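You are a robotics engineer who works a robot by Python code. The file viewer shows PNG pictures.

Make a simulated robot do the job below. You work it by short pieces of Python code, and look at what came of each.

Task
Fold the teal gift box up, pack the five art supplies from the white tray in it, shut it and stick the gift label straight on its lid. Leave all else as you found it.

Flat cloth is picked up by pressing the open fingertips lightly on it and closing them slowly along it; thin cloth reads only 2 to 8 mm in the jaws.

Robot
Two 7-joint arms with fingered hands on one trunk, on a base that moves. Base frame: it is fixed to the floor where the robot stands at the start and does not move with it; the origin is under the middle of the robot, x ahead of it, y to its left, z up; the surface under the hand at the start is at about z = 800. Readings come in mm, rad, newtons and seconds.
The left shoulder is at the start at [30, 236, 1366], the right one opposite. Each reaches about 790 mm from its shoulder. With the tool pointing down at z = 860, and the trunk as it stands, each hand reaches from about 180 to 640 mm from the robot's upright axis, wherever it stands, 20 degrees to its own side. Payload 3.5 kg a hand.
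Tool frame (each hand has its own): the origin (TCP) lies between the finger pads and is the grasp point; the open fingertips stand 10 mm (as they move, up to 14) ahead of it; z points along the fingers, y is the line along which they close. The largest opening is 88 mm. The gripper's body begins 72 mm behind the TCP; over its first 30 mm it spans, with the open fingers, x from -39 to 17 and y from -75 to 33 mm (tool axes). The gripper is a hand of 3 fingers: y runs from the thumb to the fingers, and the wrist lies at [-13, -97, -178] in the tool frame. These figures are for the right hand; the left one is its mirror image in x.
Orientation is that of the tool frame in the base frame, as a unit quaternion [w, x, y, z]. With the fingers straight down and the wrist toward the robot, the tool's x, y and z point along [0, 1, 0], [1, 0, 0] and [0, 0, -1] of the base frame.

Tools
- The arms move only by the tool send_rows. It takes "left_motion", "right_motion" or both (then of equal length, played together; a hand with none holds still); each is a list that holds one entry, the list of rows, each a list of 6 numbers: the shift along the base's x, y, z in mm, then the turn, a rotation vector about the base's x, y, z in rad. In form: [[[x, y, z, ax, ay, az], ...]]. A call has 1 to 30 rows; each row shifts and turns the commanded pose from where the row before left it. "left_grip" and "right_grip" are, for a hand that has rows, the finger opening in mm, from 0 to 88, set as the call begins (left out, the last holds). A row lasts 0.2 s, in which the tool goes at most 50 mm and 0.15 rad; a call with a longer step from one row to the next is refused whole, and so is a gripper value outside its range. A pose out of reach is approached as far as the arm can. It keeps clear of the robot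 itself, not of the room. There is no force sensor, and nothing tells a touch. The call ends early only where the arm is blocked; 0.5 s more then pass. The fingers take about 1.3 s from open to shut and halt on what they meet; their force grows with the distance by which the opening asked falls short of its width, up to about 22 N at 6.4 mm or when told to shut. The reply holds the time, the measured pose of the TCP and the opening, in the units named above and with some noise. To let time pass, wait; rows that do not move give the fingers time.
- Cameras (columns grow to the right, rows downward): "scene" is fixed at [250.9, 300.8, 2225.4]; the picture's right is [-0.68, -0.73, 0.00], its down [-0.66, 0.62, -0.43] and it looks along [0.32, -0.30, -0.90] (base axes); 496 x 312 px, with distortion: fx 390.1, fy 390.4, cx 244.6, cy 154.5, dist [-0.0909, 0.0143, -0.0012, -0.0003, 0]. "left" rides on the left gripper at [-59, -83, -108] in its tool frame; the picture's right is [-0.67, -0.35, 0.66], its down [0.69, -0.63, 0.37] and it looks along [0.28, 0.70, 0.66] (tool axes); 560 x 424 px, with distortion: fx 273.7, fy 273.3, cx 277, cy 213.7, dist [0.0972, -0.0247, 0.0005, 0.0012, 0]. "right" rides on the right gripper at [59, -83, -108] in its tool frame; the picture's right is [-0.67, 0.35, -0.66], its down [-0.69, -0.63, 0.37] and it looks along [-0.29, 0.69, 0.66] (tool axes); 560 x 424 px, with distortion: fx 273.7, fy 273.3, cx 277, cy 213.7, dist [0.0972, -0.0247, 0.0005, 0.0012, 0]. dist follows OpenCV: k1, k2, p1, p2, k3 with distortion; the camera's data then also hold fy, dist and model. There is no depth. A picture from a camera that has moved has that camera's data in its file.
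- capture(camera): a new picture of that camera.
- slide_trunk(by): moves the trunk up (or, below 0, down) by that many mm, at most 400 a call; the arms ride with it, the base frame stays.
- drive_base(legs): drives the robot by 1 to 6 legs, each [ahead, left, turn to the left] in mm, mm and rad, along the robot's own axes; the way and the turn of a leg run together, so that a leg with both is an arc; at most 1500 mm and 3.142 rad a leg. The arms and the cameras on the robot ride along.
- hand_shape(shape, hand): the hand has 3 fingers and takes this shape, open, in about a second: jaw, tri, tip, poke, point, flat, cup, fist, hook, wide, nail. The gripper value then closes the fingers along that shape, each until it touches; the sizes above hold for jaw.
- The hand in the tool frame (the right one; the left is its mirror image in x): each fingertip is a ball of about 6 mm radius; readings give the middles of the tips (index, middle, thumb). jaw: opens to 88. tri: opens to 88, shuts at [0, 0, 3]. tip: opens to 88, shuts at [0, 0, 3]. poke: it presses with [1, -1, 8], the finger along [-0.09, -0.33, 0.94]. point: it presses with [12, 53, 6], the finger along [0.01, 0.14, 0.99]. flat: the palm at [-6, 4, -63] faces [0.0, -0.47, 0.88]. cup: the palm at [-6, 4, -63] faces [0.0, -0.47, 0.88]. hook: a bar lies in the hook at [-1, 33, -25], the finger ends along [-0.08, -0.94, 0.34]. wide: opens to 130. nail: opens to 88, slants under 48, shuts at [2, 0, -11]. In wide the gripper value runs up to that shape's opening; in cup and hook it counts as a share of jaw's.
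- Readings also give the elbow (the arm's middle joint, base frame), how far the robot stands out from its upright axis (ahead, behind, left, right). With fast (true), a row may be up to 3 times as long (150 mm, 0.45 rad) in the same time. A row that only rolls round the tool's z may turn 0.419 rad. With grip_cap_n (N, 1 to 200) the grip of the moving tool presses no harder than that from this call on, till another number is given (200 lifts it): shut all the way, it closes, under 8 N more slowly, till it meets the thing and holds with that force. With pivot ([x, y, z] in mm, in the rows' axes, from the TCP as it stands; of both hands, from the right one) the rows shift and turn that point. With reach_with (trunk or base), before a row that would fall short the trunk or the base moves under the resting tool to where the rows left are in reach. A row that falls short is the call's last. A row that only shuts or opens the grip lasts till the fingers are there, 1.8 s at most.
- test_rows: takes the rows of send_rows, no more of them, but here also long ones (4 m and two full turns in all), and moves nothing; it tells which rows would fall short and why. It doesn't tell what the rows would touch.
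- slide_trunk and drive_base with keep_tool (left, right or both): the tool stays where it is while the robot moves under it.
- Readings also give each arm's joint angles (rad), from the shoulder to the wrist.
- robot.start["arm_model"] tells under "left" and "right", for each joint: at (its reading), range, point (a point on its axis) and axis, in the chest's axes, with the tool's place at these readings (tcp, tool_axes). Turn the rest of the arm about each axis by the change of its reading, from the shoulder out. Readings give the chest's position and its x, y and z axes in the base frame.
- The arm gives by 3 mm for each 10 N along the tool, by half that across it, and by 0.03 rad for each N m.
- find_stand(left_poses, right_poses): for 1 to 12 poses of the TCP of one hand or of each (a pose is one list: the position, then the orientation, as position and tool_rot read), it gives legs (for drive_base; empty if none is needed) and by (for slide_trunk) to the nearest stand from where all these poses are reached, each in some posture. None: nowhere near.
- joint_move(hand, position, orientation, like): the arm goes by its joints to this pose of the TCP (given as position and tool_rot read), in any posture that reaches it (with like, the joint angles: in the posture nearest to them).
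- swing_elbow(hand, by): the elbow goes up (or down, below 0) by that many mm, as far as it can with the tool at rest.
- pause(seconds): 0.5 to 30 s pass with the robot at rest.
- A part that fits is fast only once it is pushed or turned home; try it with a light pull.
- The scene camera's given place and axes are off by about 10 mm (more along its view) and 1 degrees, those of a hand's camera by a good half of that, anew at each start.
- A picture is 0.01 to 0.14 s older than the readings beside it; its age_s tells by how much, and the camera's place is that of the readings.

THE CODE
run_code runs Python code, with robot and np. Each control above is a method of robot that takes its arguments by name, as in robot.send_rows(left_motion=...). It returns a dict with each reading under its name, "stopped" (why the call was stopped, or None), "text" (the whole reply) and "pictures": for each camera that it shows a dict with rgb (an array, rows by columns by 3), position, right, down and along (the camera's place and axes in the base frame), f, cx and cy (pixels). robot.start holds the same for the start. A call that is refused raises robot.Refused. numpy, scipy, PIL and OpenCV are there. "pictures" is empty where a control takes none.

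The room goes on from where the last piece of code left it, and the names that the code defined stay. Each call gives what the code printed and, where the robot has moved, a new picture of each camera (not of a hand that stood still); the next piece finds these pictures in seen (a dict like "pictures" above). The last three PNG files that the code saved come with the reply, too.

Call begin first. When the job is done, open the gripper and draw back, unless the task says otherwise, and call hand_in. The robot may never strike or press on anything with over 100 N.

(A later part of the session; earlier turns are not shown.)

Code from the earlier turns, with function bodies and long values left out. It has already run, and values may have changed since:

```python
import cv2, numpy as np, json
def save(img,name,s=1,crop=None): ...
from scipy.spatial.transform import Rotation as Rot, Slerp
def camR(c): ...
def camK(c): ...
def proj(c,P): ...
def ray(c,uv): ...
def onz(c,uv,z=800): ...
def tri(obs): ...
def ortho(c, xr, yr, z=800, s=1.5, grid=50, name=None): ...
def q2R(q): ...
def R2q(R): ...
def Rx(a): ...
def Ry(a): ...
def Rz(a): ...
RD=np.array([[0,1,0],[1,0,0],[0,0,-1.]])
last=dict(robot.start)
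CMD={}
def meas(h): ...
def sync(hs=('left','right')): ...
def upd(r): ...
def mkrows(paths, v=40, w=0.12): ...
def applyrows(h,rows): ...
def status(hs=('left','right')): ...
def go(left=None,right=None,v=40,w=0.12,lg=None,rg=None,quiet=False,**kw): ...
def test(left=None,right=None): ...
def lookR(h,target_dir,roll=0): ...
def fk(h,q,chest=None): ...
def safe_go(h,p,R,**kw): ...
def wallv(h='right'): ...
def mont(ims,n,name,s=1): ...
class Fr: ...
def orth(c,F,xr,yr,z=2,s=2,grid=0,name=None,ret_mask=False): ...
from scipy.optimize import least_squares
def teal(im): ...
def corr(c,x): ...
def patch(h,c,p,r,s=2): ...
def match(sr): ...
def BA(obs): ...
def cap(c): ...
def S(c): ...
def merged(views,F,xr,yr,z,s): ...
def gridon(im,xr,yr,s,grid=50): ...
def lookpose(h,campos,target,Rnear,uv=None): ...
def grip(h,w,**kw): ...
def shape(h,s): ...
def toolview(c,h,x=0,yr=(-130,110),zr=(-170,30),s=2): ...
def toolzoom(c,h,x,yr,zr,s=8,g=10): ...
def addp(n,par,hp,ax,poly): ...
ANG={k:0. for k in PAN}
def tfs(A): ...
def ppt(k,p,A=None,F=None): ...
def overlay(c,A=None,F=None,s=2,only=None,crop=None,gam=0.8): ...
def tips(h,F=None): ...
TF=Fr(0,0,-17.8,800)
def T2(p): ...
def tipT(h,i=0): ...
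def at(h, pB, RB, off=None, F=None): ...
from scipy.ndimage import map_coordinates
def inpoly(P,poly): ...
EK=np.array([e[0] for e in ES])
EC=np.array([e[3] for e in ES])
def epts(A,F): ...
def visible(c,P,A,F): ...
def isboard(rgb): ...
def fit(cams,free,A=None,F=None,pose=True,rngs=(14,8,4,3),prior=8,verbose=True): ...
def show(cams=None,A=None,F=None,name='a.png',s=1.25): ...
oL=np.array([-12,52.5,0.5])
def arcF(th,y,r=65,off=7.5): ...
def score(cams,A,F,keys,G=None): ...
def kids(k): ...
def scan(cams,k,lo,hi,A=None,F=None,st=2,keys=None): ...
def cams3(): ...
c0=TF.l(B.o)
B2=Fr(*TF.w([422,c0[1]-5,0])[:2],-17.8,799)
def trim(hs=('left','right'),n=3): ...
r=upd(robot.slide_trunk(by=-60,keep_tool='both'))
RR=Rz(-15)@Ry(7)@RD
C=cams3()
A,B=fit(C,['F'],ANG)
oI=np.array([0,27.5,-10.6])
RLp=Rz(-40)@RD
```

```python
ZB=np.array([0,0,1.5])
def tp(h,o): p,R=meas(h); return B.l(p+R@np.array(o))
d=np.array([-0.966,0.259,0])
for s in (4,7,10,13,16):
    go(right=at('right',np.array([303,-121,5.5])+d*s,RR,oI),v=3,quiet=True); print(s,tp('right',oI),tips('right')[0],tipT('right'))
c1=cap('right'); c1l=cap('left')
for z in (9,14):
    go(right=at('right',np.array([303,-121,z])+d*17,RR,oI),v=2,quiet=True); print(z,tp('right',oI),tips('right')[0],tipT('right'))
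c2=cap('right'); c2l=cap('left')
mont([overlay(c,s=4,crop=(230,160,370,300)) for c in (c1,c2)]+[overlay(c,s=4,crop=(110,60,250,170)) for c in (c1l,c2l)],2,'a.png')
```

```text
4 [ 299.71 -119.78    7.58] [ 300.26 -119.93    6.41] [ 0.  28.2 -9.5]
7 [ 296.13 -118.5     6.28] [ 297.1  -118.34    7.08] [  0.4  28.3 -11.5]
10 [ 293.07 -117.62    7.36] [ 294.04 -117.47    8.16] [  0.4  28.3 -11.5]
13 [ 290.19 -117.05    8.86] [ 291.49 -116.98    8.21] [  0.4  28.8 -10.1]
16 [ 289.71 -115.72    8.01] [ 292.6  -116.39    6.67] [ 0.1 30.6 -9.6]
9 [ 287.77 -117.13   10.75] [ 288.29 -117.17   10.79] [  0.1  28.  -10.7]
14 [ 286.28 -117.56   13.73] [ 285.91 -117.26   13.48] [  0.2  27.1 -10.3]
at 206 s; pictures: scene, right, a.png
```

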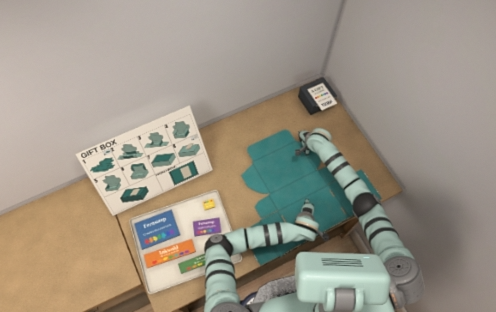

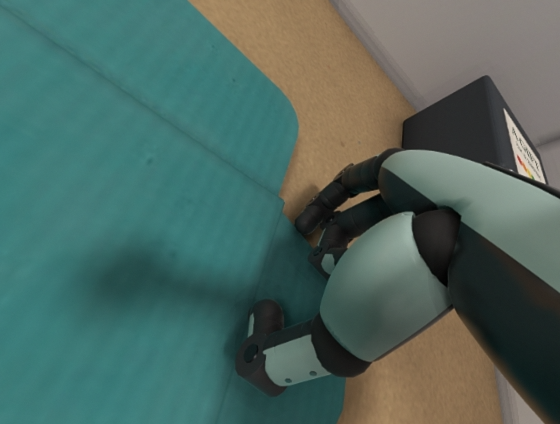

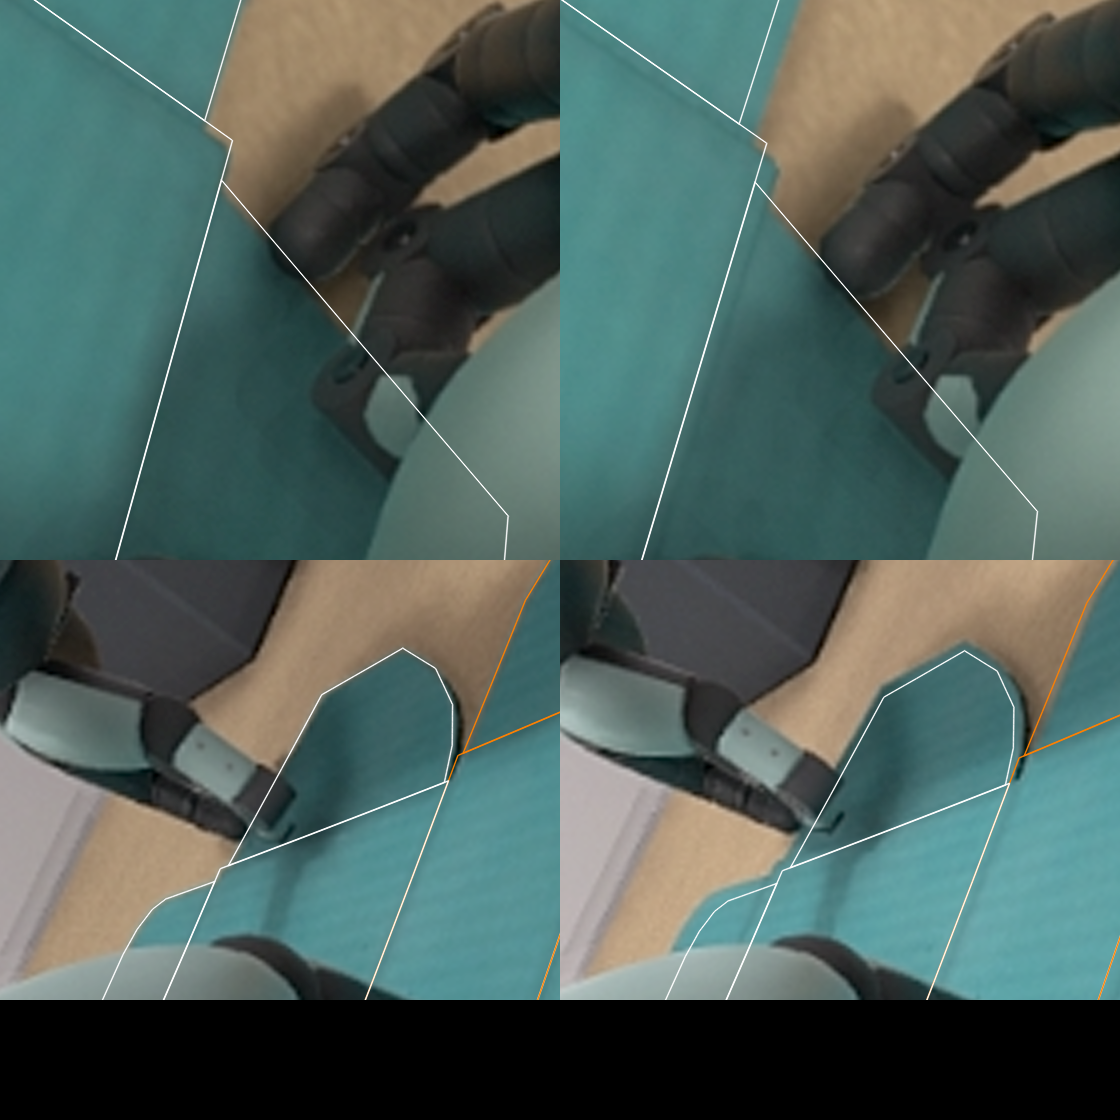

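```python
def arcK(th,de,y,l=138,off=0):
    a=np.radians(th);b=np.radians(th+de)
    return np.array([76.8+75.7*np.cos(a)+l*np.cos(b)+off*np.sin(b),y,1.5+75.7*np.sin(a)+l*np.sin(b)-off*np.cos(b)])
C=cams3(); A,B=fit(C,['F','K','D','T','WR'],dict(ANG,K=1,D=1)); print(tp('right',oI))
p0=tp('right',oI); y0=p0[1]
path=[arcK(t,d,y0,139)+[0,0,3] for t,d in [(1.5,4),(3,8),(5,12),(7,16)]]; print(np.array(path))
go(right=[at('right',p,RR,oI) for p in path],v=4); print(tp('right',oI),tipT('right'))
C=cams3(); A=dict(ANG,K=7,D=16); A,B=fit(C,['F','K','D','T','WR','WL'],A); show(C[:2],A)
```

```text
pose [ 377.45 -194.61] -15.8 F=86.6(56/57) K=1.1(44/44) D=0.6(38/38) T=0.5(100/100) WR=-1.0(56/69) inl 617 646
[ 293.73 -118.15   13.73]
[[ 290.83 -118.15   19.8 ]
 [ 288.84 -118.15   34.98]
 [ 285.14 -118.15   51.74]
 [ 279.89 -118.15   68.04]]
right pos [ 589.3 -370.   860.3] err [-0.74 -0.14  0.43] rerr(deg) [-0.2   0.12  0.16] w 43.8 q [ 0.98  0.41 -0.34  1.08  0.89 -1.55  0.85]
[ 279.24 -118.38   68.47] [  0.4  27.1 -11.2]
pose [ 376.85 -192.34] -16.26 F=87.0(62/64) K=0.2(45/45) D=31.6(22/23) T=0.0(18/18) WR=-10.9(22/25) WL=-19.4(28/34) inl 473 504
at 210 s; pictures: scene, right, a.png
```

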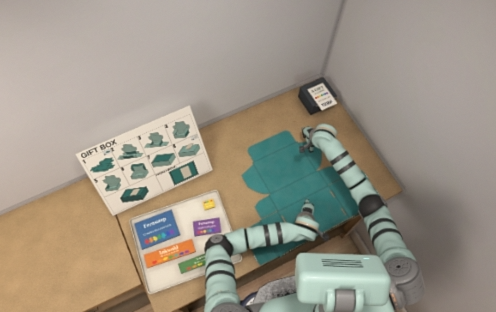

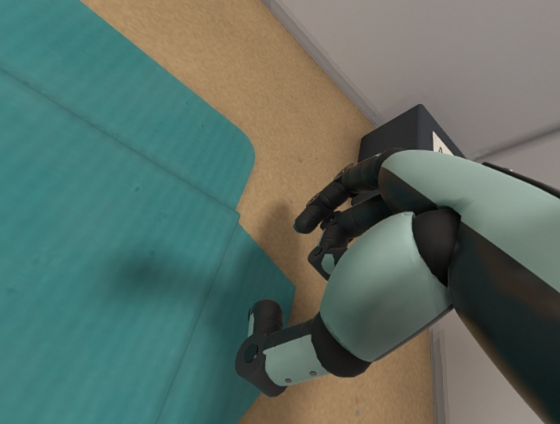

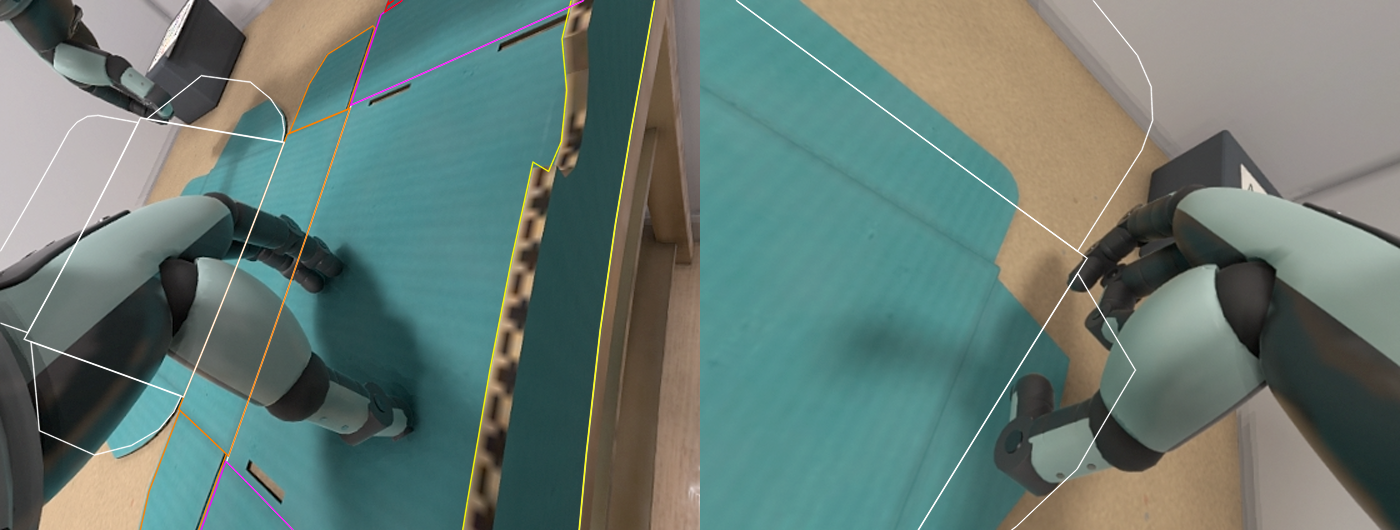

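```python
go(left=(B.w([0,35,60]),B.R@RLp),v=15,quiet=True)
go(left=(B.w([120,140,150]),B.R@Rz(-10)@RD),right=(B.w([100,-120,150]),B.R@RD),quiet=True)
go(right=(B.w([-20,-60,150]),B.R@Rz(15)@RD),quiet=True)
grip('right',88); shape('right','jaw'); grip('right',88); grip('right',40)
grip('left',88); shape('left','hook'); upd(robot.pause(seconds=1)); print(last['left_fingertips'])
C=cams3(); A,B=fit(C,['F','K','D'],ANG)
mont([toolview(C[1],'left'),C[0]['rgb']],2,'a.png')
```

```text
right w 86.4 [[0.5, 47.5, 2.6], [-7.0, -2.6, -38.6], [0.3, -49.9, 0.5]]
right jaw None 85.6 [[5.2, 46.9, 3.0], [-9.2, 45.3, 4.0], [0.3, -49.9, 0.5]]
right w 86.6 [[5.2, 46.9, 3.0], [-9.1, 50.0, 2.4], [0.3, -49.9, 0.5]]
right w 39.4 [[5.1, 26.3, 2.9], [-10.0, 25.3, 3.2], [-0.1, -26.2, 2.9]]
left w 82.9 [[-4.6, 49.9, 2.8], [8.7, 50.0, 3.3], [0.3, -49.7, 0.7]]
left hook None 39.9 [[-6.9, 29.3, -13.0], [9.5, 34.1, -7.4], [-40.9, 40.6, -34.3]]
[[-7.8, 27.0, -13.5], [7.6, 30.9, -8.6], [-40.9, 40.6, -34.3]]
pose [ 376.22 -192.9 ] -16.39 F=86.1(67/84) K=-0.9(56/56) D=1.1(65/65) inl 984 1024
at 227 s; pictures: scene, right, left, a.png
```

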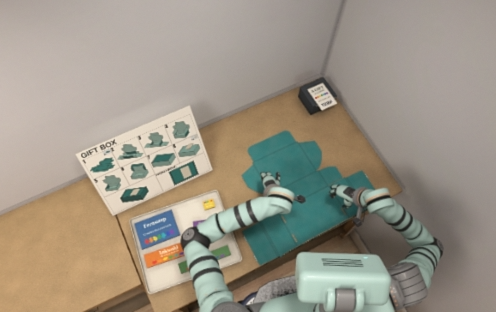

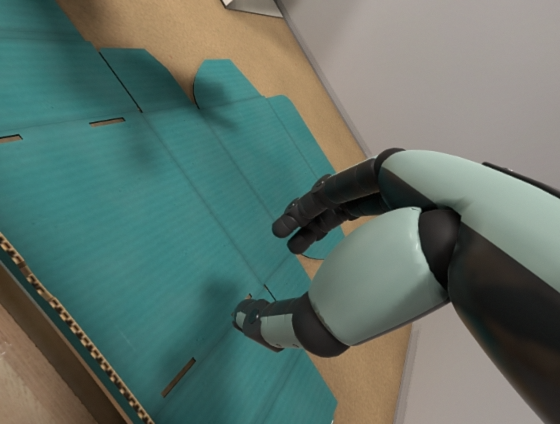

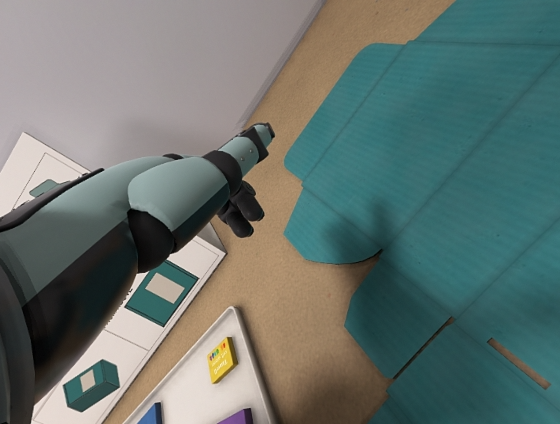

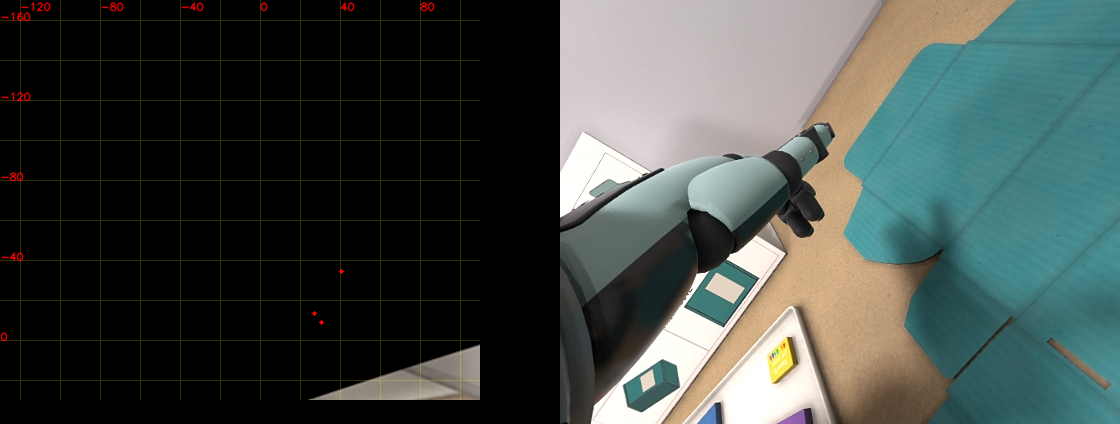

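```python
def tipbase(be,xk,press=0,y=-30,phi=86,k=0.78):
    b=np.radians(be); w=np.radians(be+phi)
    p=np.array([xk-153.6*np.cos(b)-32*np.cos(w),y,1.5+153.6*np.sin(b)+32*np.sin(w)-press])
    return at('right',p,Ry(be*k-2)@RD,[0,-1,3])
seq=[(0,77,0),(10,70,0),(20,55,0),(30,35,0),(40,15,0),(50,0,0),(60,-10,1),(70,-10,3),(80,-8,4),(90,-5,5),(95,-3,5)]
path=[tipbase(*s) for s in seq]
print(test(right=path)['text'][:600])
```

```text
right hand would fall short: row 1, 2, 3 (row 1: joint 4 at its end (1 is at the shoulder); short by 85.0 mm and 0.175 rad; another posture of the arm reaches the last pose; with reach_with the robot looks for a place from which the rows are in reach)
right fingertips at the last pose, as now bent (base frame): [[417.0, -230.0, 922.0], [413.0, -244.0, 923.0], [401.0, -231.0, 972.0]]
at 227 s; pictures: scene
```

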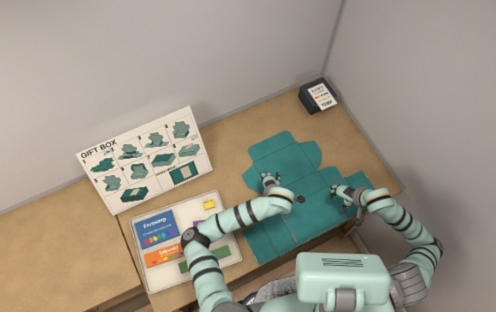

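```python
r=upd(robot.slide_trunk(by=90,keep_tool='both')); print(r['stopped'],r['chest position']); trim()
def tipbase(be,xk,press=0,y=-30,phi=86,k=0.72):
    b=np.radians(be); w=np.radians(be+phi)
    p=np.array([xk-153.6*np.cos(b)-32*np.cos(w),y,1.5+153.6*np.sin(b)+32*np.sin(w)-press])
    return at('right',p,Ry(be*k+3)@RD,[0,-1,3])
seq=[(0,77,0),(10,76,0),(20,70,0),(30,58,0),(40,42,0),(50,25,0),(60,12,1),(70,10,3),(80,12,4),(90,15,5),(95,17,5)]
path=[tipbase(*s) for s in seq]
print(test(right=[(B.w([-77,-30,130]),B.R@Ry(3)@RD)]+path)['text'][:600])
```

```text
None [104.1, 141.5, 1259.1]
every row is in reach
right fingertips at the last pose, as now bent (base frame): [[438.0, -237.0, 923.0], [434.0, -250.0, 923.0], [421.0, -237.0, 973.0]]
at 229 s; pictures: scene
```

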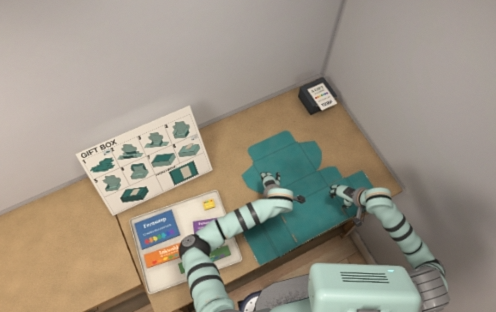

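```python
safe_go('left',B.w([210,230,130]),B.R@Rz(-80)@Ry(-5)@RD,quiet=True)
go(right=(B.w([-79,-30,120]),B.R@Ry(3)@RD),quiet=True); trim(('right',))
go(right=path[0],v=20); grip('right',0)
B0=B
go(right=path[1:6],v=10,w=0.05)
C=cams3(); mont([C[0]['rgb'],C[2]['rgb']],2,'a.png')
```

```text
right pos [ 292.9 -199.5  834.6] err [-0.33  0.26 -0.77] rerr(deg) [0.33 0.15 0.03] w 39.3 q [-0.17  0.48 -0.37  2.18  0.61 -1.42  0.71]
right w 0.2 [[4.7, 2.4, 2.9], [-6.4, 2.9, 3.2], [1.3, -6.7, 2.4]]
right pos [ 320.8 -208.7  942. ] err [-0.86 -0.58 -0.1 ] rerr(deg) [ 0.23 -0.25  0.34] w 0.2 q [ 0.53  0.66 -0.53  1.98  1.94 -2.56  1.68]
at 241 s; pictures: scene, right, left, a.png
```

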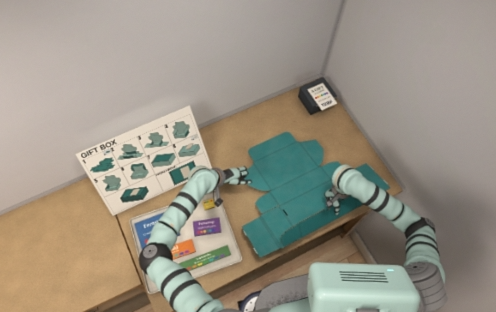

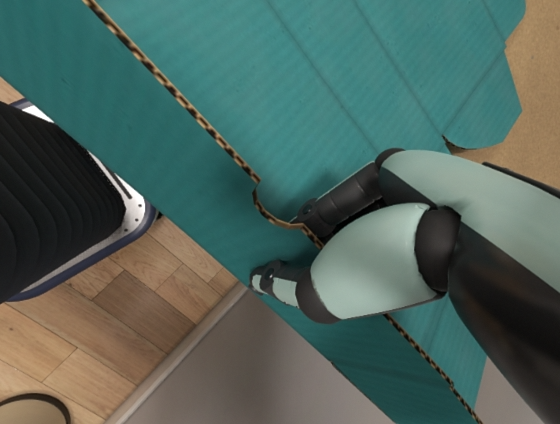

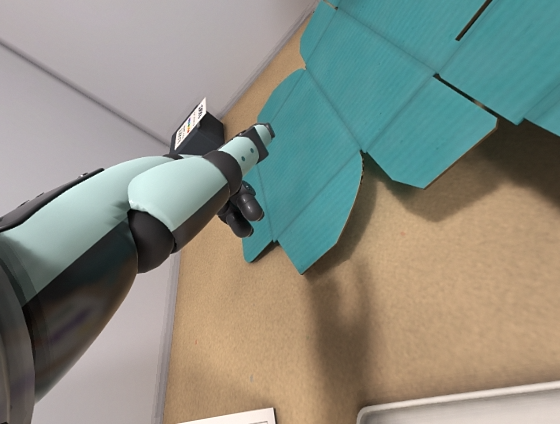

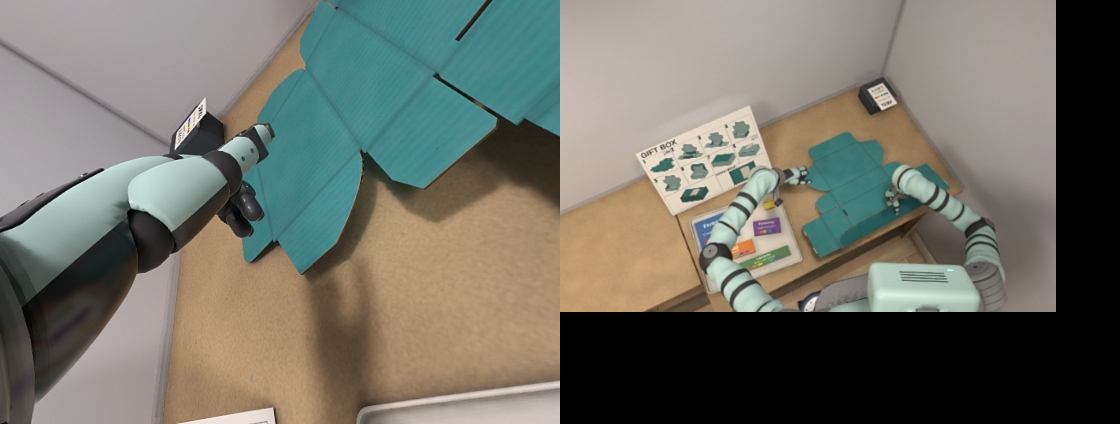

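```python
class Fr6(Fr):
    def __init__(s,o,R): s.o=np.array(o,float); s.R=np.array(R); s.a=float(np.degrees(np.arctan2(-R[0,1],R[1,1])))
def fit(cams,free,A=None,F=None,pose=True,rngs=(14,8,4,3),prior=8,verbose=True,six=False):
    A=dict(A or ANG); F=F or B; x=np.r_[np.zeros(6),[A[k] for k in free]]; x0=x.copy()
    def unp(x):
        a=dict(A); a.update(zip(free,map(float,x[6:])))
        if six: return a,Fr6(F.o+x[:3],Rot.from_rotvec(np.radians(x[3:6])).as_matrix()@F.R)
        return a,Fr(F.o[0]+x[0],F.o[1]+x[1],F.a+x[5],F.o[2])
    G=[]
    for c in cams:
        tl=isboard(c['rgb']); lg=np.log(cv2.GaussianBlur(c['rgb'],(0,0),0.7).astype(np.float32)[...,1]+8); G.append((tl,lg))
    for rg in rngs:
        a,Fx=unp(x); P,D=epts(a,Fx); obs=[]
        for c,(tl,lg) in zip(cams,G):
            r=max(2,rg*0.4) if c.get('name')=='scene' else rg
            uv=proj(c,P); t=proj(c,P+D)-uv; H,W=tl.shape
            ok=visible(c,P,a,Fx)&~np.isnan(uv).any(1)&~np.isnan(t).any(1); uv=np.nan_to_num(uv); t=np.nan_to_num(t,nan=1)
            ok&=(uv[:,0]>3)&(uv[:,0]<W-4)&(uv[:,1]>3)&(uv[:,1]<H-4)
            t/=np.linalg.norm(t,axis=1,keepdims=True)+1e-9; n=np.c_[t[:,1],-t[:,0]]; ss=np.arange(-r-2,r+2.01,0.5); idx=np.where(ok)[0]
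            if not len(idx): continue
            def samp(img):
                out=0
                for dt in (-2,0,2):
                    q=uv[idx,None]+n[idx,None]*ss[None,:,None]+t[idx,None]*dt; out=out+map_coordinates(img,[q[...,1],q[...,0]],order=1,mode='nearest')
                return out/3
            st,sl=samp(tl),samp(lg)
            gt=abs(np.gradient(np.clip(st,-0.05,0.25),axis=1)); gl=abs(np.gradient(sl,axis=1))
            mx=np.maximum(np.roll(st,5,1),np.roll(st,-5,1)); mn=np.minimum(np.roll(st,5,1),np.roll(st,-5,1))
            sc=(gt*2+np.minimum(gl,0.06))*(mx>0.17)
            ridge=np.clip((np.roll(sl,4,1)+np.roll(sl,-4,1))/2-sl,0,0.1)*(mn>0.17)*0.6
            flat=np.array([EC[i]==1 and abs(a[EK[i]])<25 for i in idx]); sc=np.where(flat[:,None],ridge,sc)
            sc=sc*np.exp(-0.5*(ss/(r*0.9))**2)*(abs(ss)<=r); j=sc.argmax(1); q=sc.max(1); g=q>0.012
            dist=np.linalg.norm(P[idx[g]]-c['position'],axis=1)
            obs.append((c,idx[g],uv[idx[g]]+n[idx[g]]*ss[j[g]][:,None],n[idx[g]],np.minimum(q[g]/0.05,1)*np.minimum(1,dist/250)*(0.7 if c.get('name')=='scene' else 1)))
        def f(x):
            a,Fx=unp(x); P,_=epts(a,Fx)
            out=[np.nan_to_num(((proj(c,P[i])-u)*n).sum(1)*w) for c,i,u,n,w in obs]
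            return np.concatenate(out+[x[:6]*(0.02 if pose else 50),(x[6:]-x0[6:])/prior*0.3])
        sol=least_squares(f,x+1e-3,loss='cauchy',f_scale=max(0.7,rg/4),x_scale=1.0,max_nfev=25); x=sol.x
    a,Fx=unp(x)
    if verbose:
        res=sol.fun[:-len(x)]; ks=np.concatenate([EK[o[1]] for o in obs])
        print('pose',Fx.o,np.round(Rot.from_matrix(Fx.R).as_euler('ZYX',degrees=True),1),' '.join(f"{k}={a[k]:.1f}({int((abs(res[ks==k])<1).sum())}/{int((ks==k).sum())})" for k in free),'inl',int((abs(res)<1).sum()),len(res))
    return a,Fx
def fitpts(pairs,free,A,F,six=False):
    # pairs: (cam, panel, flat xy, pixel)
    A=dict(A)
    def unp(x):
        a=dict(A); a.update(zip(free,map(float,x[6:])))
        return a,(Fr6(F.o+x[:3],Rot.from_rotvec(np.radians(x[3:6])).as_matrix()@F.R) if six else Fr(F.o[0]+x[0],F.o[1]+x[1],F.a+x[5],F.o[2]))
    x0=np.r_[np.zeros(6),[A[k] for k in free]]
    def f(x):
        a,Fx=unp(x); return np.r_[np.concatenate([np.nan_to_num(proj(c,ppt(k,[*p,0],a,Fx))-uv,nan=500) for c,k,p,uv in pairs]),(x-x0)*0.03]
    sol=least_squares(f,x0+1e-3); a,Fx=unp(sol.x); print('rms',np.sqrt(np.mean(sol.fun[:-len(x0)]**2)),{k:round(a[k],1) for k in free}); return a,Fx
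cl,cr,cs=C
pairs=[(cl,'D',(152.5,105.3),(362,151)),(cl,'D',(152.5,-105.3),(305,68)),(cl,'base',(76.8,116),(437,76)),(cl,'WL',(272,171),(303,275)),(cl,'KL',(133.5,185.5),(424,188)),(cl,'D',(294.5,105.3),(277,241)),(cl,'OL',(77.5,192.3),(515,124)),(cl,'base',(56,109.7),(458,40)),(cr,'F',(-151.7,10.5),(260,182)),(cr,'D',(152.5,-105.3),(445,140)),(cr,'WR',(272,-171),(521,110))]
F0=Fr6(B0.w([10,0,85]),B0.R@Ry(25))
A,F6=fitpts(pairs,['F','K','D'],dict(ANG,F=105,K=8,D=8),F0,six=True)
A,F6=fit(C,['F','K','D','T','WL','WR','KL','KR','OL','OR','FL','FR'],A,F6,six=True,rngs=(8,5,3))
show(C[:2],A,F6)
for k,p in [('base',(-76.8,0)),('base',(76.8,0)),('D',(152.5,105)),('WL',(240,171)),('WL',(290,118)),('T',(370,0)),('IL',(0,272))]: print(k,p,B0.l(ppt(k,[*p,0],A,F6)))
```

```text
rms 1.6468095177293314 {'F': 102.4, 'K': 2.4, 'D': 3.2}
pose [ 379.21 -192.54  883.26] [-16.4  16.3  -0.3] F=105.2(79/95) K=0.8(70/72) D=4.0(68/68) T=-0.3(98/104) WL=0.3(76/79) WR=0.1(92/111) KL=0.7(57/59) KR=-1.7(46/48) OL=0.1(40/43) OR=1.3(17/17) FL=-0.2(28/28) FR=-1.9(14/22) inl 793 859
base (-76.8, 0) [-70.51   1.25 107.28]
base (76.8, 0) [76.9   1.15 64.11]
D (152.5, 105) [149.74 106.1   43.27]
WL (240, 171) [235.48 172.08  25.73]
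WL (290, 118) [284.45 119.07  15.7 ]
T (370, 0) [362.83   1.05  -0.15]
IL (0, 272) [  3.03 273.2   84.48]
at 241 s; pictures: a.png
```

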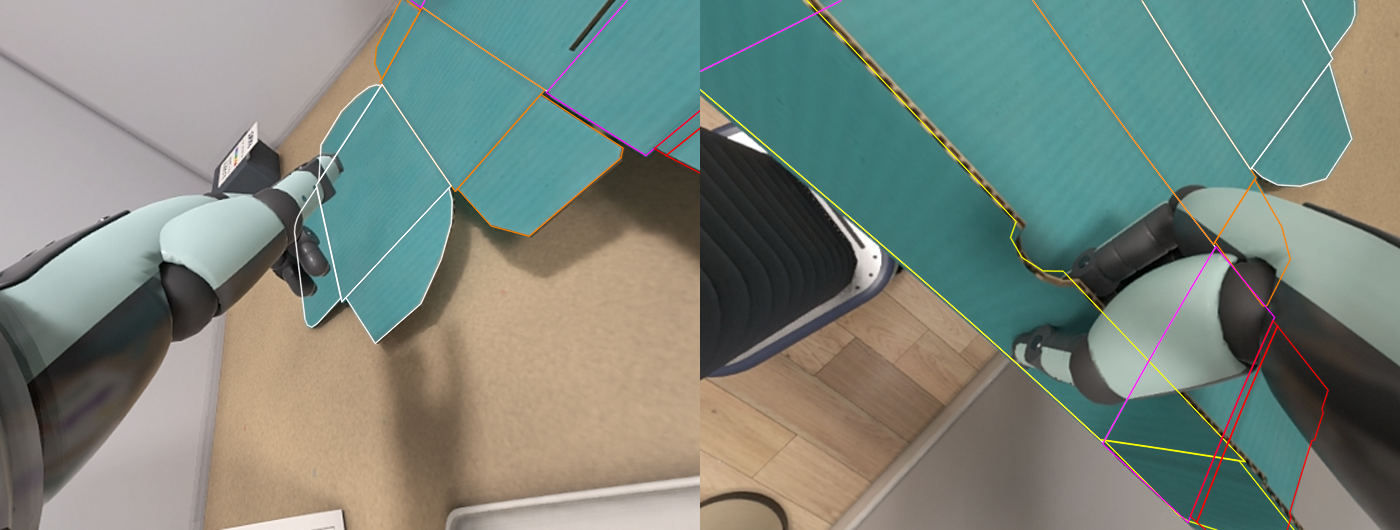

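```python
B=B0
grip('left',88); shape('left','point')
RL=Rz(-118)@Ry(-12)@RD
lp=[at('left',p,RL,oL) for p in ([125,100,100],[110,70,75],[108,70,62],[98,70,47],[85,70,32],[70,70,18],[58,70,8])]
print(test(left=lp)['text'][:300])
go(left=lp[:2],quiet=True); trim(('left',)); go(left=lp[2:],v=6)
print(tips('left')[0],tipT('left'))
C=cams3(); mont([C[0]['rgb'],C[1]['rgb']],2,'a.png')
F0=Fr6(B0.w([25-49,0,59]),B0.R@Ry(50))
A,F6=fit(C,['F','K','D','T'],dict(ANG,F=86,K=50,D=0),F0,six=True,rngs=(20,14,8,5,3)); show(C[:2],A,F6)
for k,p in [('base',(-76.8,0)),('base',(76.8,0)),('D',(152.5,105)),('T',(370,0))]: print(k,p,B0.l(ppt(k,[*p,0],A,F6)))
```

```text
left w 40.0 [[-7.8, 27.0, -13.5], [7.6, 30.9, -8.6], [-40.9, 40.6, -34.3]]
left point None 0.0 [[-11.9, 56.4, -1.4], [8.2, -7.1, -42.8], [-16.3, 29.2, -23.7]]
every row is in reach
left fingertips at the last pose, as now bent (base frame): [[449.0, -146.0, 811.0], [513.0, -109.0, 837.0], [468.0, -121.0, 826.0]]
left pos [ 498.1 -111.2  798.6] err [1.91 2.54 2.03] rerr(deg) [-0.2   0.44  0.43] w 80.7 q [ 0.92  0.2  -1.04  0.7   2.24 -1.21 -1.31]
[60.2  71.98 11.57] [-11.   53.1  -0.5]
pose [ 354.58 -187.72  860.81] [-17.1  44.8  -0.8] F=89.5(77/85) K=39.3(72/74) D=5.6(48/48) T=1.1(102/102) inl 776 855
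base (-76.8, 0) [-75.65  -0.47 116.99]
base (76.8, 0) [33.33 -1.79  8.75]
D (152.5, 105) [108.92 102.96   0.46]
T (370, 0) [326.16  -2.52   3.04]
at 249 s; pictures: scene, left, a.png
```

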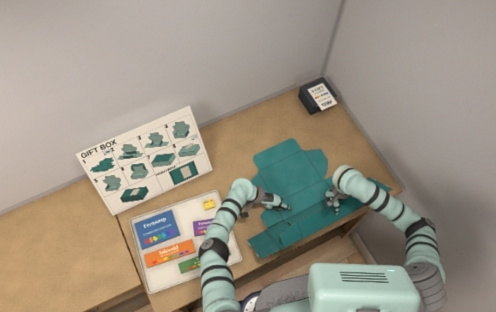

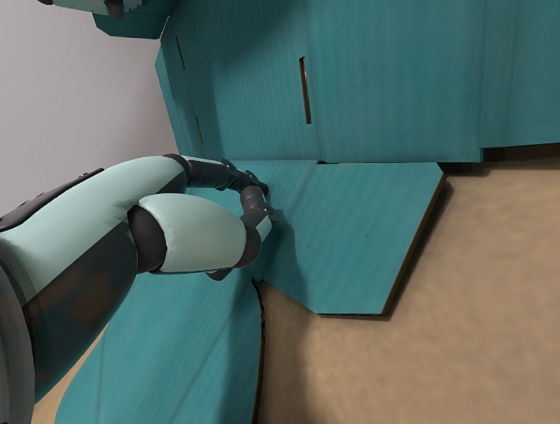

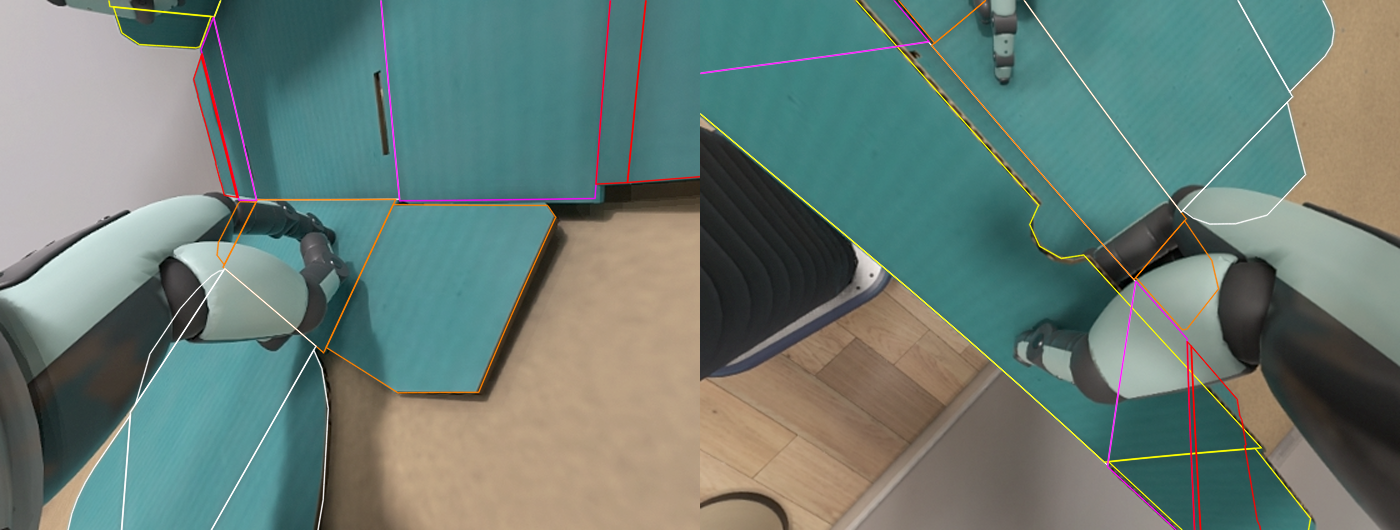

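```python
def inpanel(k,pw,A,F):
    R,t=tfs(A)[k]; return (F.l(pw)-ZB-t)@R
p,R=meas('right'); print('pinch in F',inpanel('F',p+R@np.array([0,-1,3]),A,F6))
seq=[(55,24,0),(62,20,0),(70,17,0),(80,16,0),(88,16,0)]
rp=[tipbase(*s) for s in seq]
lp=[at('left',[s[1]+28,70,z],RL,oL) for s,z in zip(seq,(6,5,4,4,4))]
print(test(left=lp,right=rp)['text'][:200])
go(left=lp,right=rp,v=7,w=0.04)
C=cams3()
F0=Fr6(B0.w([14,0,78]),B0.R@Ry(86))
A,F6=fit(C,['F','K','D','T'],dict(ANG,F=84,K=84,D=2),F0,six=True,rngs=(20,14,8,5,3)); show(C[:2],A,F6)
for k,p in [('base',(-76.8,0)),('base',(76.8,0)),('D',(152.5,105)),('T',(370,0))]: print(k,p,B0.l(ppt(k,[*p,0],A,F6)))
```

```text
pinch in F [-111.16  -31.35    1.41]
every row is in reach
left fingertips at the last pose, as now bent (base frame): [[441.0, -137.0, 805.0], [502.0, -102.0, 839.0], [460.0, -112.0, 821.0]]
right fingertips at the last pose, as now ben
left pos [ 485.1 -107.3  794.5] err [2.34 2.49 1.93] rerr(deg) [-0.14  0.29  0.43] w 0.0 q [ 0.88  0.23 -1.06  0.8   2.2  -1.16 -1.27]
right pos [ 411.6 -235.1  957.8] err [ 0.09 -0.54  0.16] rerr(deg) [ 0.63  0.16 -0.23] w 0.2 q [ 1.13  0.5  -0.99  0.97  2.39 -2.54  1.43]
pose [ 390.89 -200.14  877.12] [-17.1  84.   -1.2] F=90.7(88/106) K=83.7(46/52) D=1.0(23/23) T=-0.2(81/83) inl 621 684
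base (-76.8, 0) [  9.56  -2.69 154.65]
base (76.8, 0) [25.65 -2.88  1.9 ]
D (152.5, 105) [100.5  102.72   1.28]
T (370, 0) [318.82  -0.53   3.91]
at 253 s; pictures: scene, right, left, a.png
```

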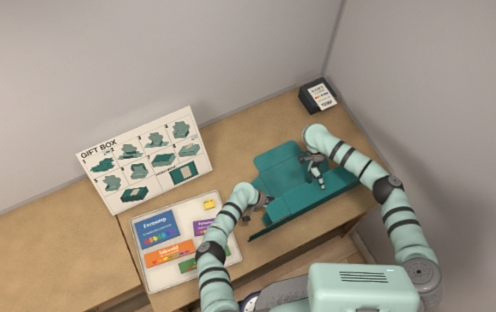

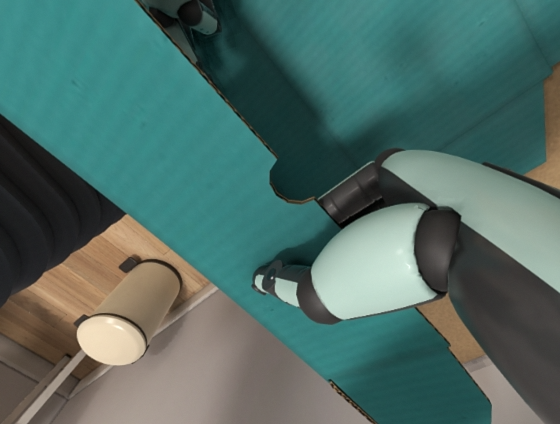

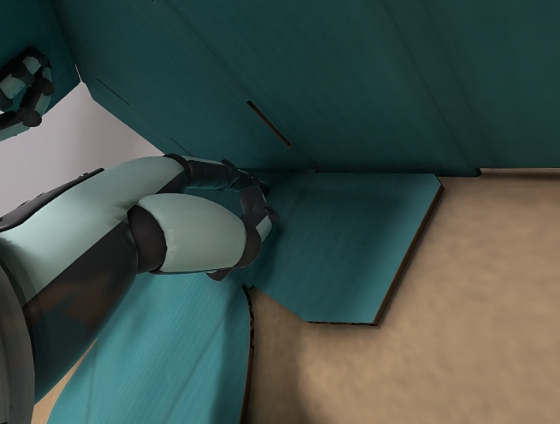

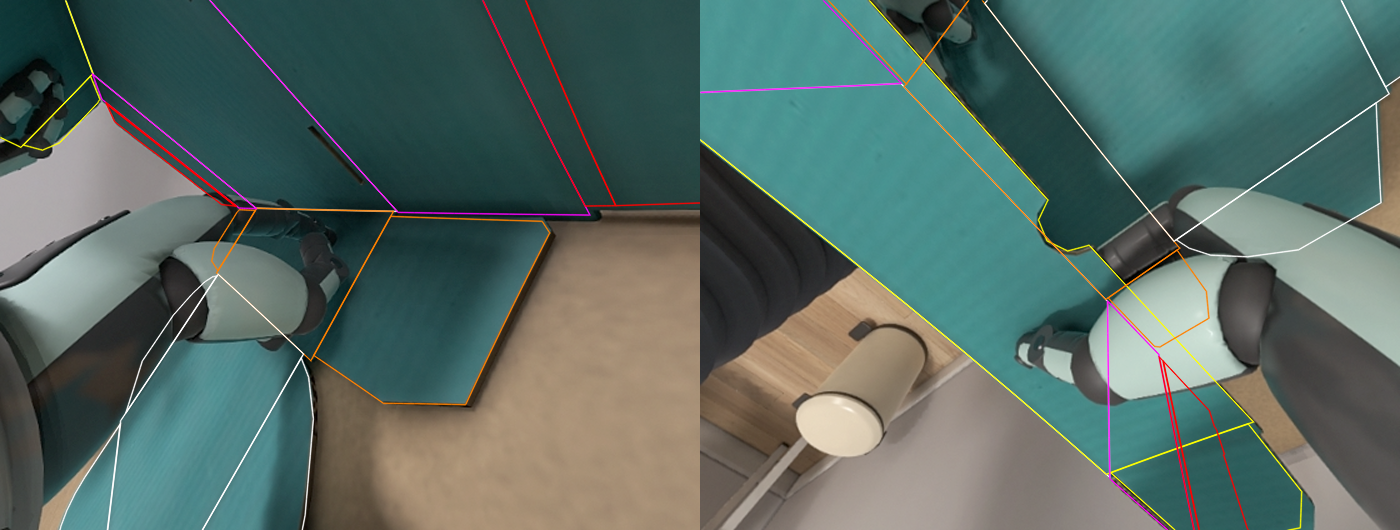

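```python
seq=[(80,18,0),(70,20,0),(60,22,0),(50,25,0),(44,27,0)]
rp=[tipbase(*s) for s in seq]
lp=[at('left',[s[1]+28,70,z],RL,oL) for s,z in zip(seq,(5,6,8,10,14))]
go(left=lp,right=rp,v=9,w=0.05,quiet=True)
go(left=[at('left',p,RL,oL) for p in ([60,80,50],[80,130,90],[60,215,130])],v=25,quiet=True)
go(left=(B.w([60,290,170]),B.R@Rz(-75)@RD),quiet=True)
seq=[(36,40,0),(28,60,0),(20,80,0),(12,100,0),(5,115,0),(0,122,0)]
go(right=[tipbase(*s) for s in seq],v=10,w=0.05)
C=cams3()
F0=Fr(*B0.w([45,-2,0])[:2],-17,799)
A=scan(C,'K',20,70,dict(ANG),F0)
A,Bn=fit(C,['F','K','D','T'],A,F0,rngs=(20,14,8,5,3)); show(C[:2],A,Bn)
```

```text
right pos [ 336.9 -213.9  835.7] err [ 0.5  -1.44  0.33] rerr(deg) [0.08 0.1  0.29] w 0.2 q [ 0.12  0.73 -0.64  2.06  0.66 -1.35  1.03]
scan K [(40.0, np.float64(2.0)), (38.0, np.float64(0.5)), (42.0, np.float64(-0.5)), (34.0, np.float64(-0.7))]
pose [ 411.46 -200.82  799.  ] [-13.6   0.    0. ] F=96.9(89/118) K=40.0(80/80) D=1.5(63/64) T=2.0(91/92) inl 1048 1155
at 264 s; pictures: scene, right, left, a.png
```

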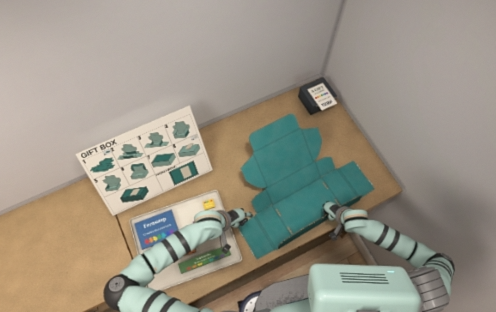

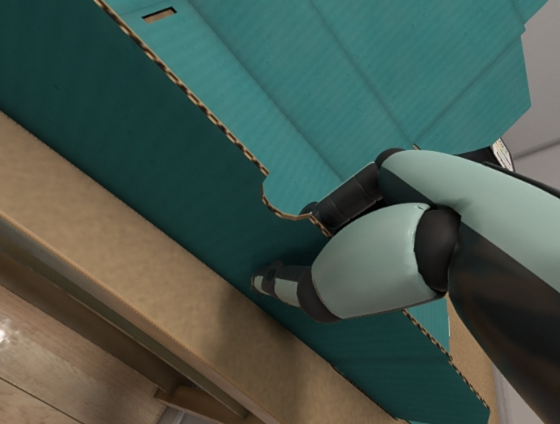

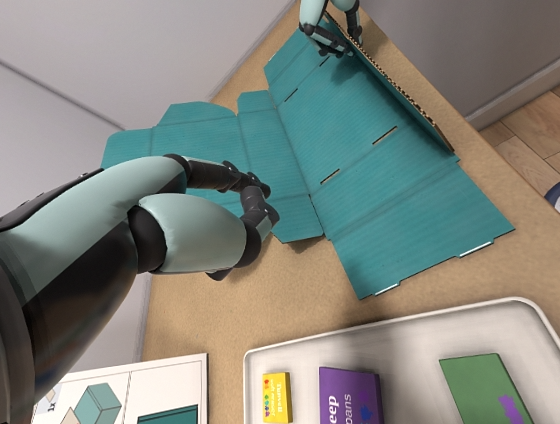

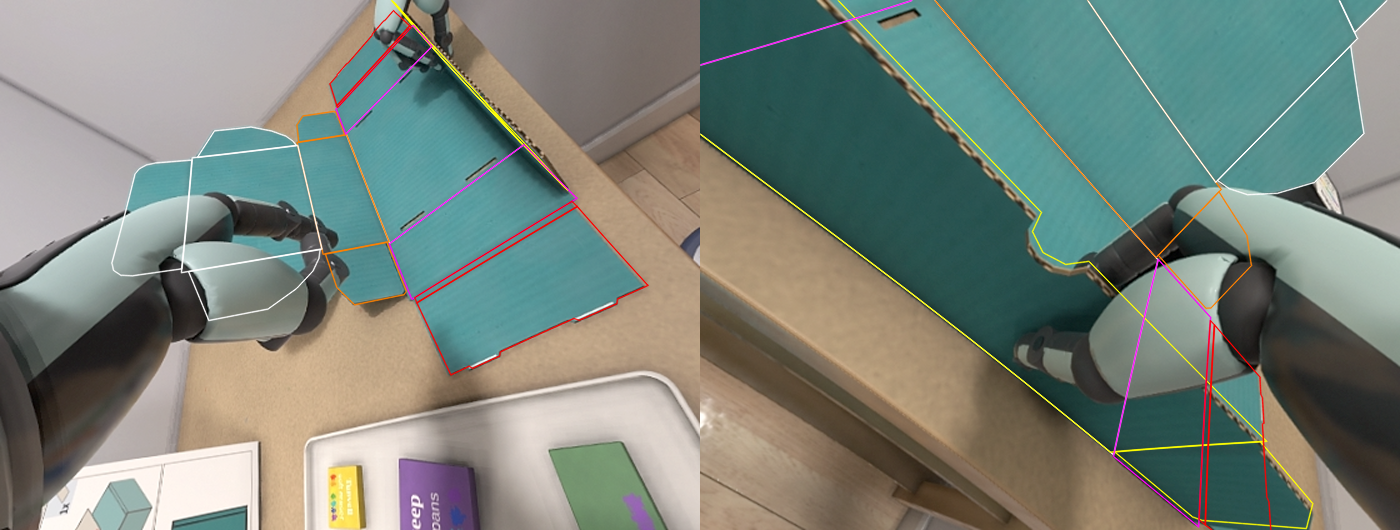

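```python
B=Bn; ANG.update(K=40,D=1.5,T=2,F=88)
grip('right',40); p,R=CMD['right']; go(right=(p+[0,0,100],R),v=25,quiet=True)
go(right=(B.w([20,-30,250]),B.R@RD),quiet=True)
grip('right',88); shape('right','hook'); shape('left','jaw'); grip('left',88); grip('left',70)
RLp=Rz(-32)@RD
go(left=(B.w([-2,230,100]),B.R@RLp),quiet=True)
C=cams3(); A,B=fit(C,['F','K','D','T'],ANG); ANG.update(A)
oH=np.array([0,29,-11.])
def arcT(th,de,ta,l,y,off=7.5):
    a=np.radians(th);b=np.radians(th+de);c=np.radians(th+de+ta)
    p=np.array([76.8+75.7*np.cos(a),1.5+75.7*np.sin(a)])+min(l,149)*np.array([np.cos(b),np.sin(b)])
    if l>149: p=p+(l-149)*np.array([np.cos(c),np.sin(c)]); b=c
    p=p+off*np.array([np.sin(b),-np.cos(b)]); return np.array([p[0],y,p[1]])
KP=[(46,6,3,200,-10),(54,13,5,200,0),(62,20,6,200,10),(70,26,8,198,20),(78,32,10,195,28),(84,35,10,185,32),(92,34,5,160,32),(100,32,0,135,30),(110,29,0,105,28),(120,25,0,75,24),(130,20,0,52,20),(136,17,0,42,18)]
kp=[at('right',arcT(t,d,ta,l,45),Ry(ps)@RD,oH) for t,d,ta,l,ps in KP]
pre=[at('right',arcT(40,1.5,2,l,45,o),Ry(-15)@RD,oH) for l,o in ((245,-25),(242,13),(200,12))]
print(test(right=pre+kp)['text'][:500])
```

```text
right w 38.7 [[5.4, 26.0, 2.5], [-8.5, 26.1, 3.0], [-0.4, -27.0, 3.1]]
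right w 87.9 [[5.3, 49.6, 2.0], [-8.2, 50.0, 3.0], [-0.8, -50.2, 1.2]]
right hook None 39.6 [[7.3, 30.2, -11.6], [-9.3, 33.2, -7.4], [40.5, 41.6, -34.6]]
left jaw None 80.8 [[-3.9, 49.5, 1.6], [8.8, 46.0, 3.0], [-0.4, -47.5, 2.4]]
left w 84.5 [[-3.9, 49.5, 1.6], [9.1, 49.9, 2.7], [0.8, -50.8, 1.8]]
left w 72.3 [[-5.0, 38.2, 3.8], [8.6, 39.5, 4.2], [0.1, -39.1, 5.0]]
pose [ 413.22 -201.41  799.  ] [-13.5   0.    0. ] F=90.6(53/60) K=43.9(77/77) D=-3.0(67/67) T=-0.7(122/131) inl 951 1043
every row is in reach
right fingertips at the last pose, as now bent (base frame): [[414.0, -149.0, 881.0], [412.0, -165.0, 876.0], [441.0, -120.0, 897.0]]
at 276 s; pictures: scene, right, left
```

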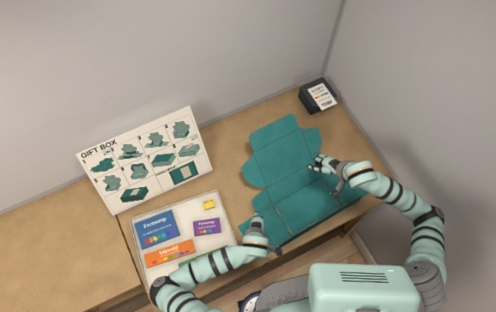

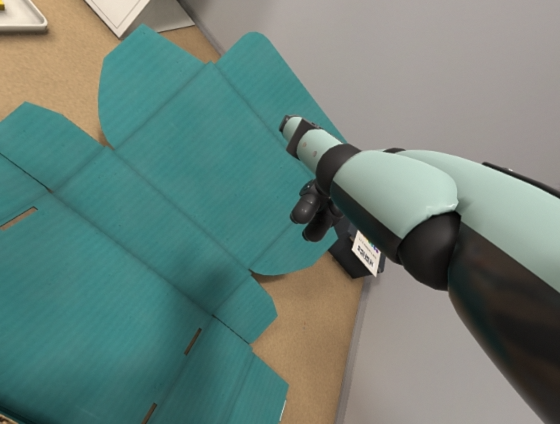

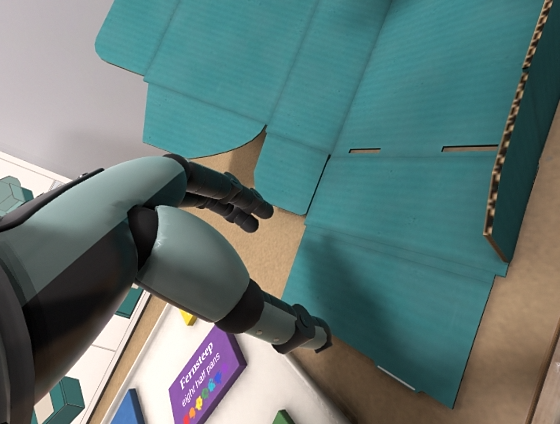

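```python
YH=72
kp=[at('right',arcT(t,d,ta,l,YH),Ry(ps)@RD,oH) for t,d,ta,l,ps in KP]
pre=[at('right',arcT(43,-2,0,l,YH,o),Ry(-15)@RD,oH) for l,o in ((250,-35),(242,13),(200,12))]
print(test(right=pre+kp)['text'][:100])
go(left=(B.w([0,228,25]),B.R@RLp),right=pre[0],quiet=True); trim()
go(left=(B.w([0,228,7.5]),B.R@RLp),v=6)
go(right=pre[1:],v=12,quiet=True)
go(right=kp[:6],v=12,w=0.06)
C=cams3(); A,Bn=fit(C,['F','K','D','T'],dict(ANG,K=84,D=35,T=10),rngs=(20,14,8,5,3)); show(C[:2],A,Bn)
```

```text
every row is in reach
right fingertips at the last pose, as now bent (base frame): [[421.0, -123.0, 
left pos [468.6  20.3 811.4] err [ 2.32 -0.03  4.9 ] rerr(deg) [ 0.02 -0.36  0.12] w 71.7 q [ 0.54  0.62 -1.23  1.93  0.46 -1.41  1.6 ]
right pos [ 394.9 -121.3 1045.7] err [-1.26  2.    0.86] rerr(deg) [ 0.24 -0.22 -0.05] w 39.8 q [ 1.03  0.64 -0.81  1.98  2.11 -2.42  1.96]
pose [ 411.04 -200.91  799.  ] [-13.6   0.    0. ] F=93.3(67/91) K=105.3(23/23) D=8.1(0/0) T=1.2(62/63) inl 678 808
at 289 s; pictures: scene, right, left, a.png
```

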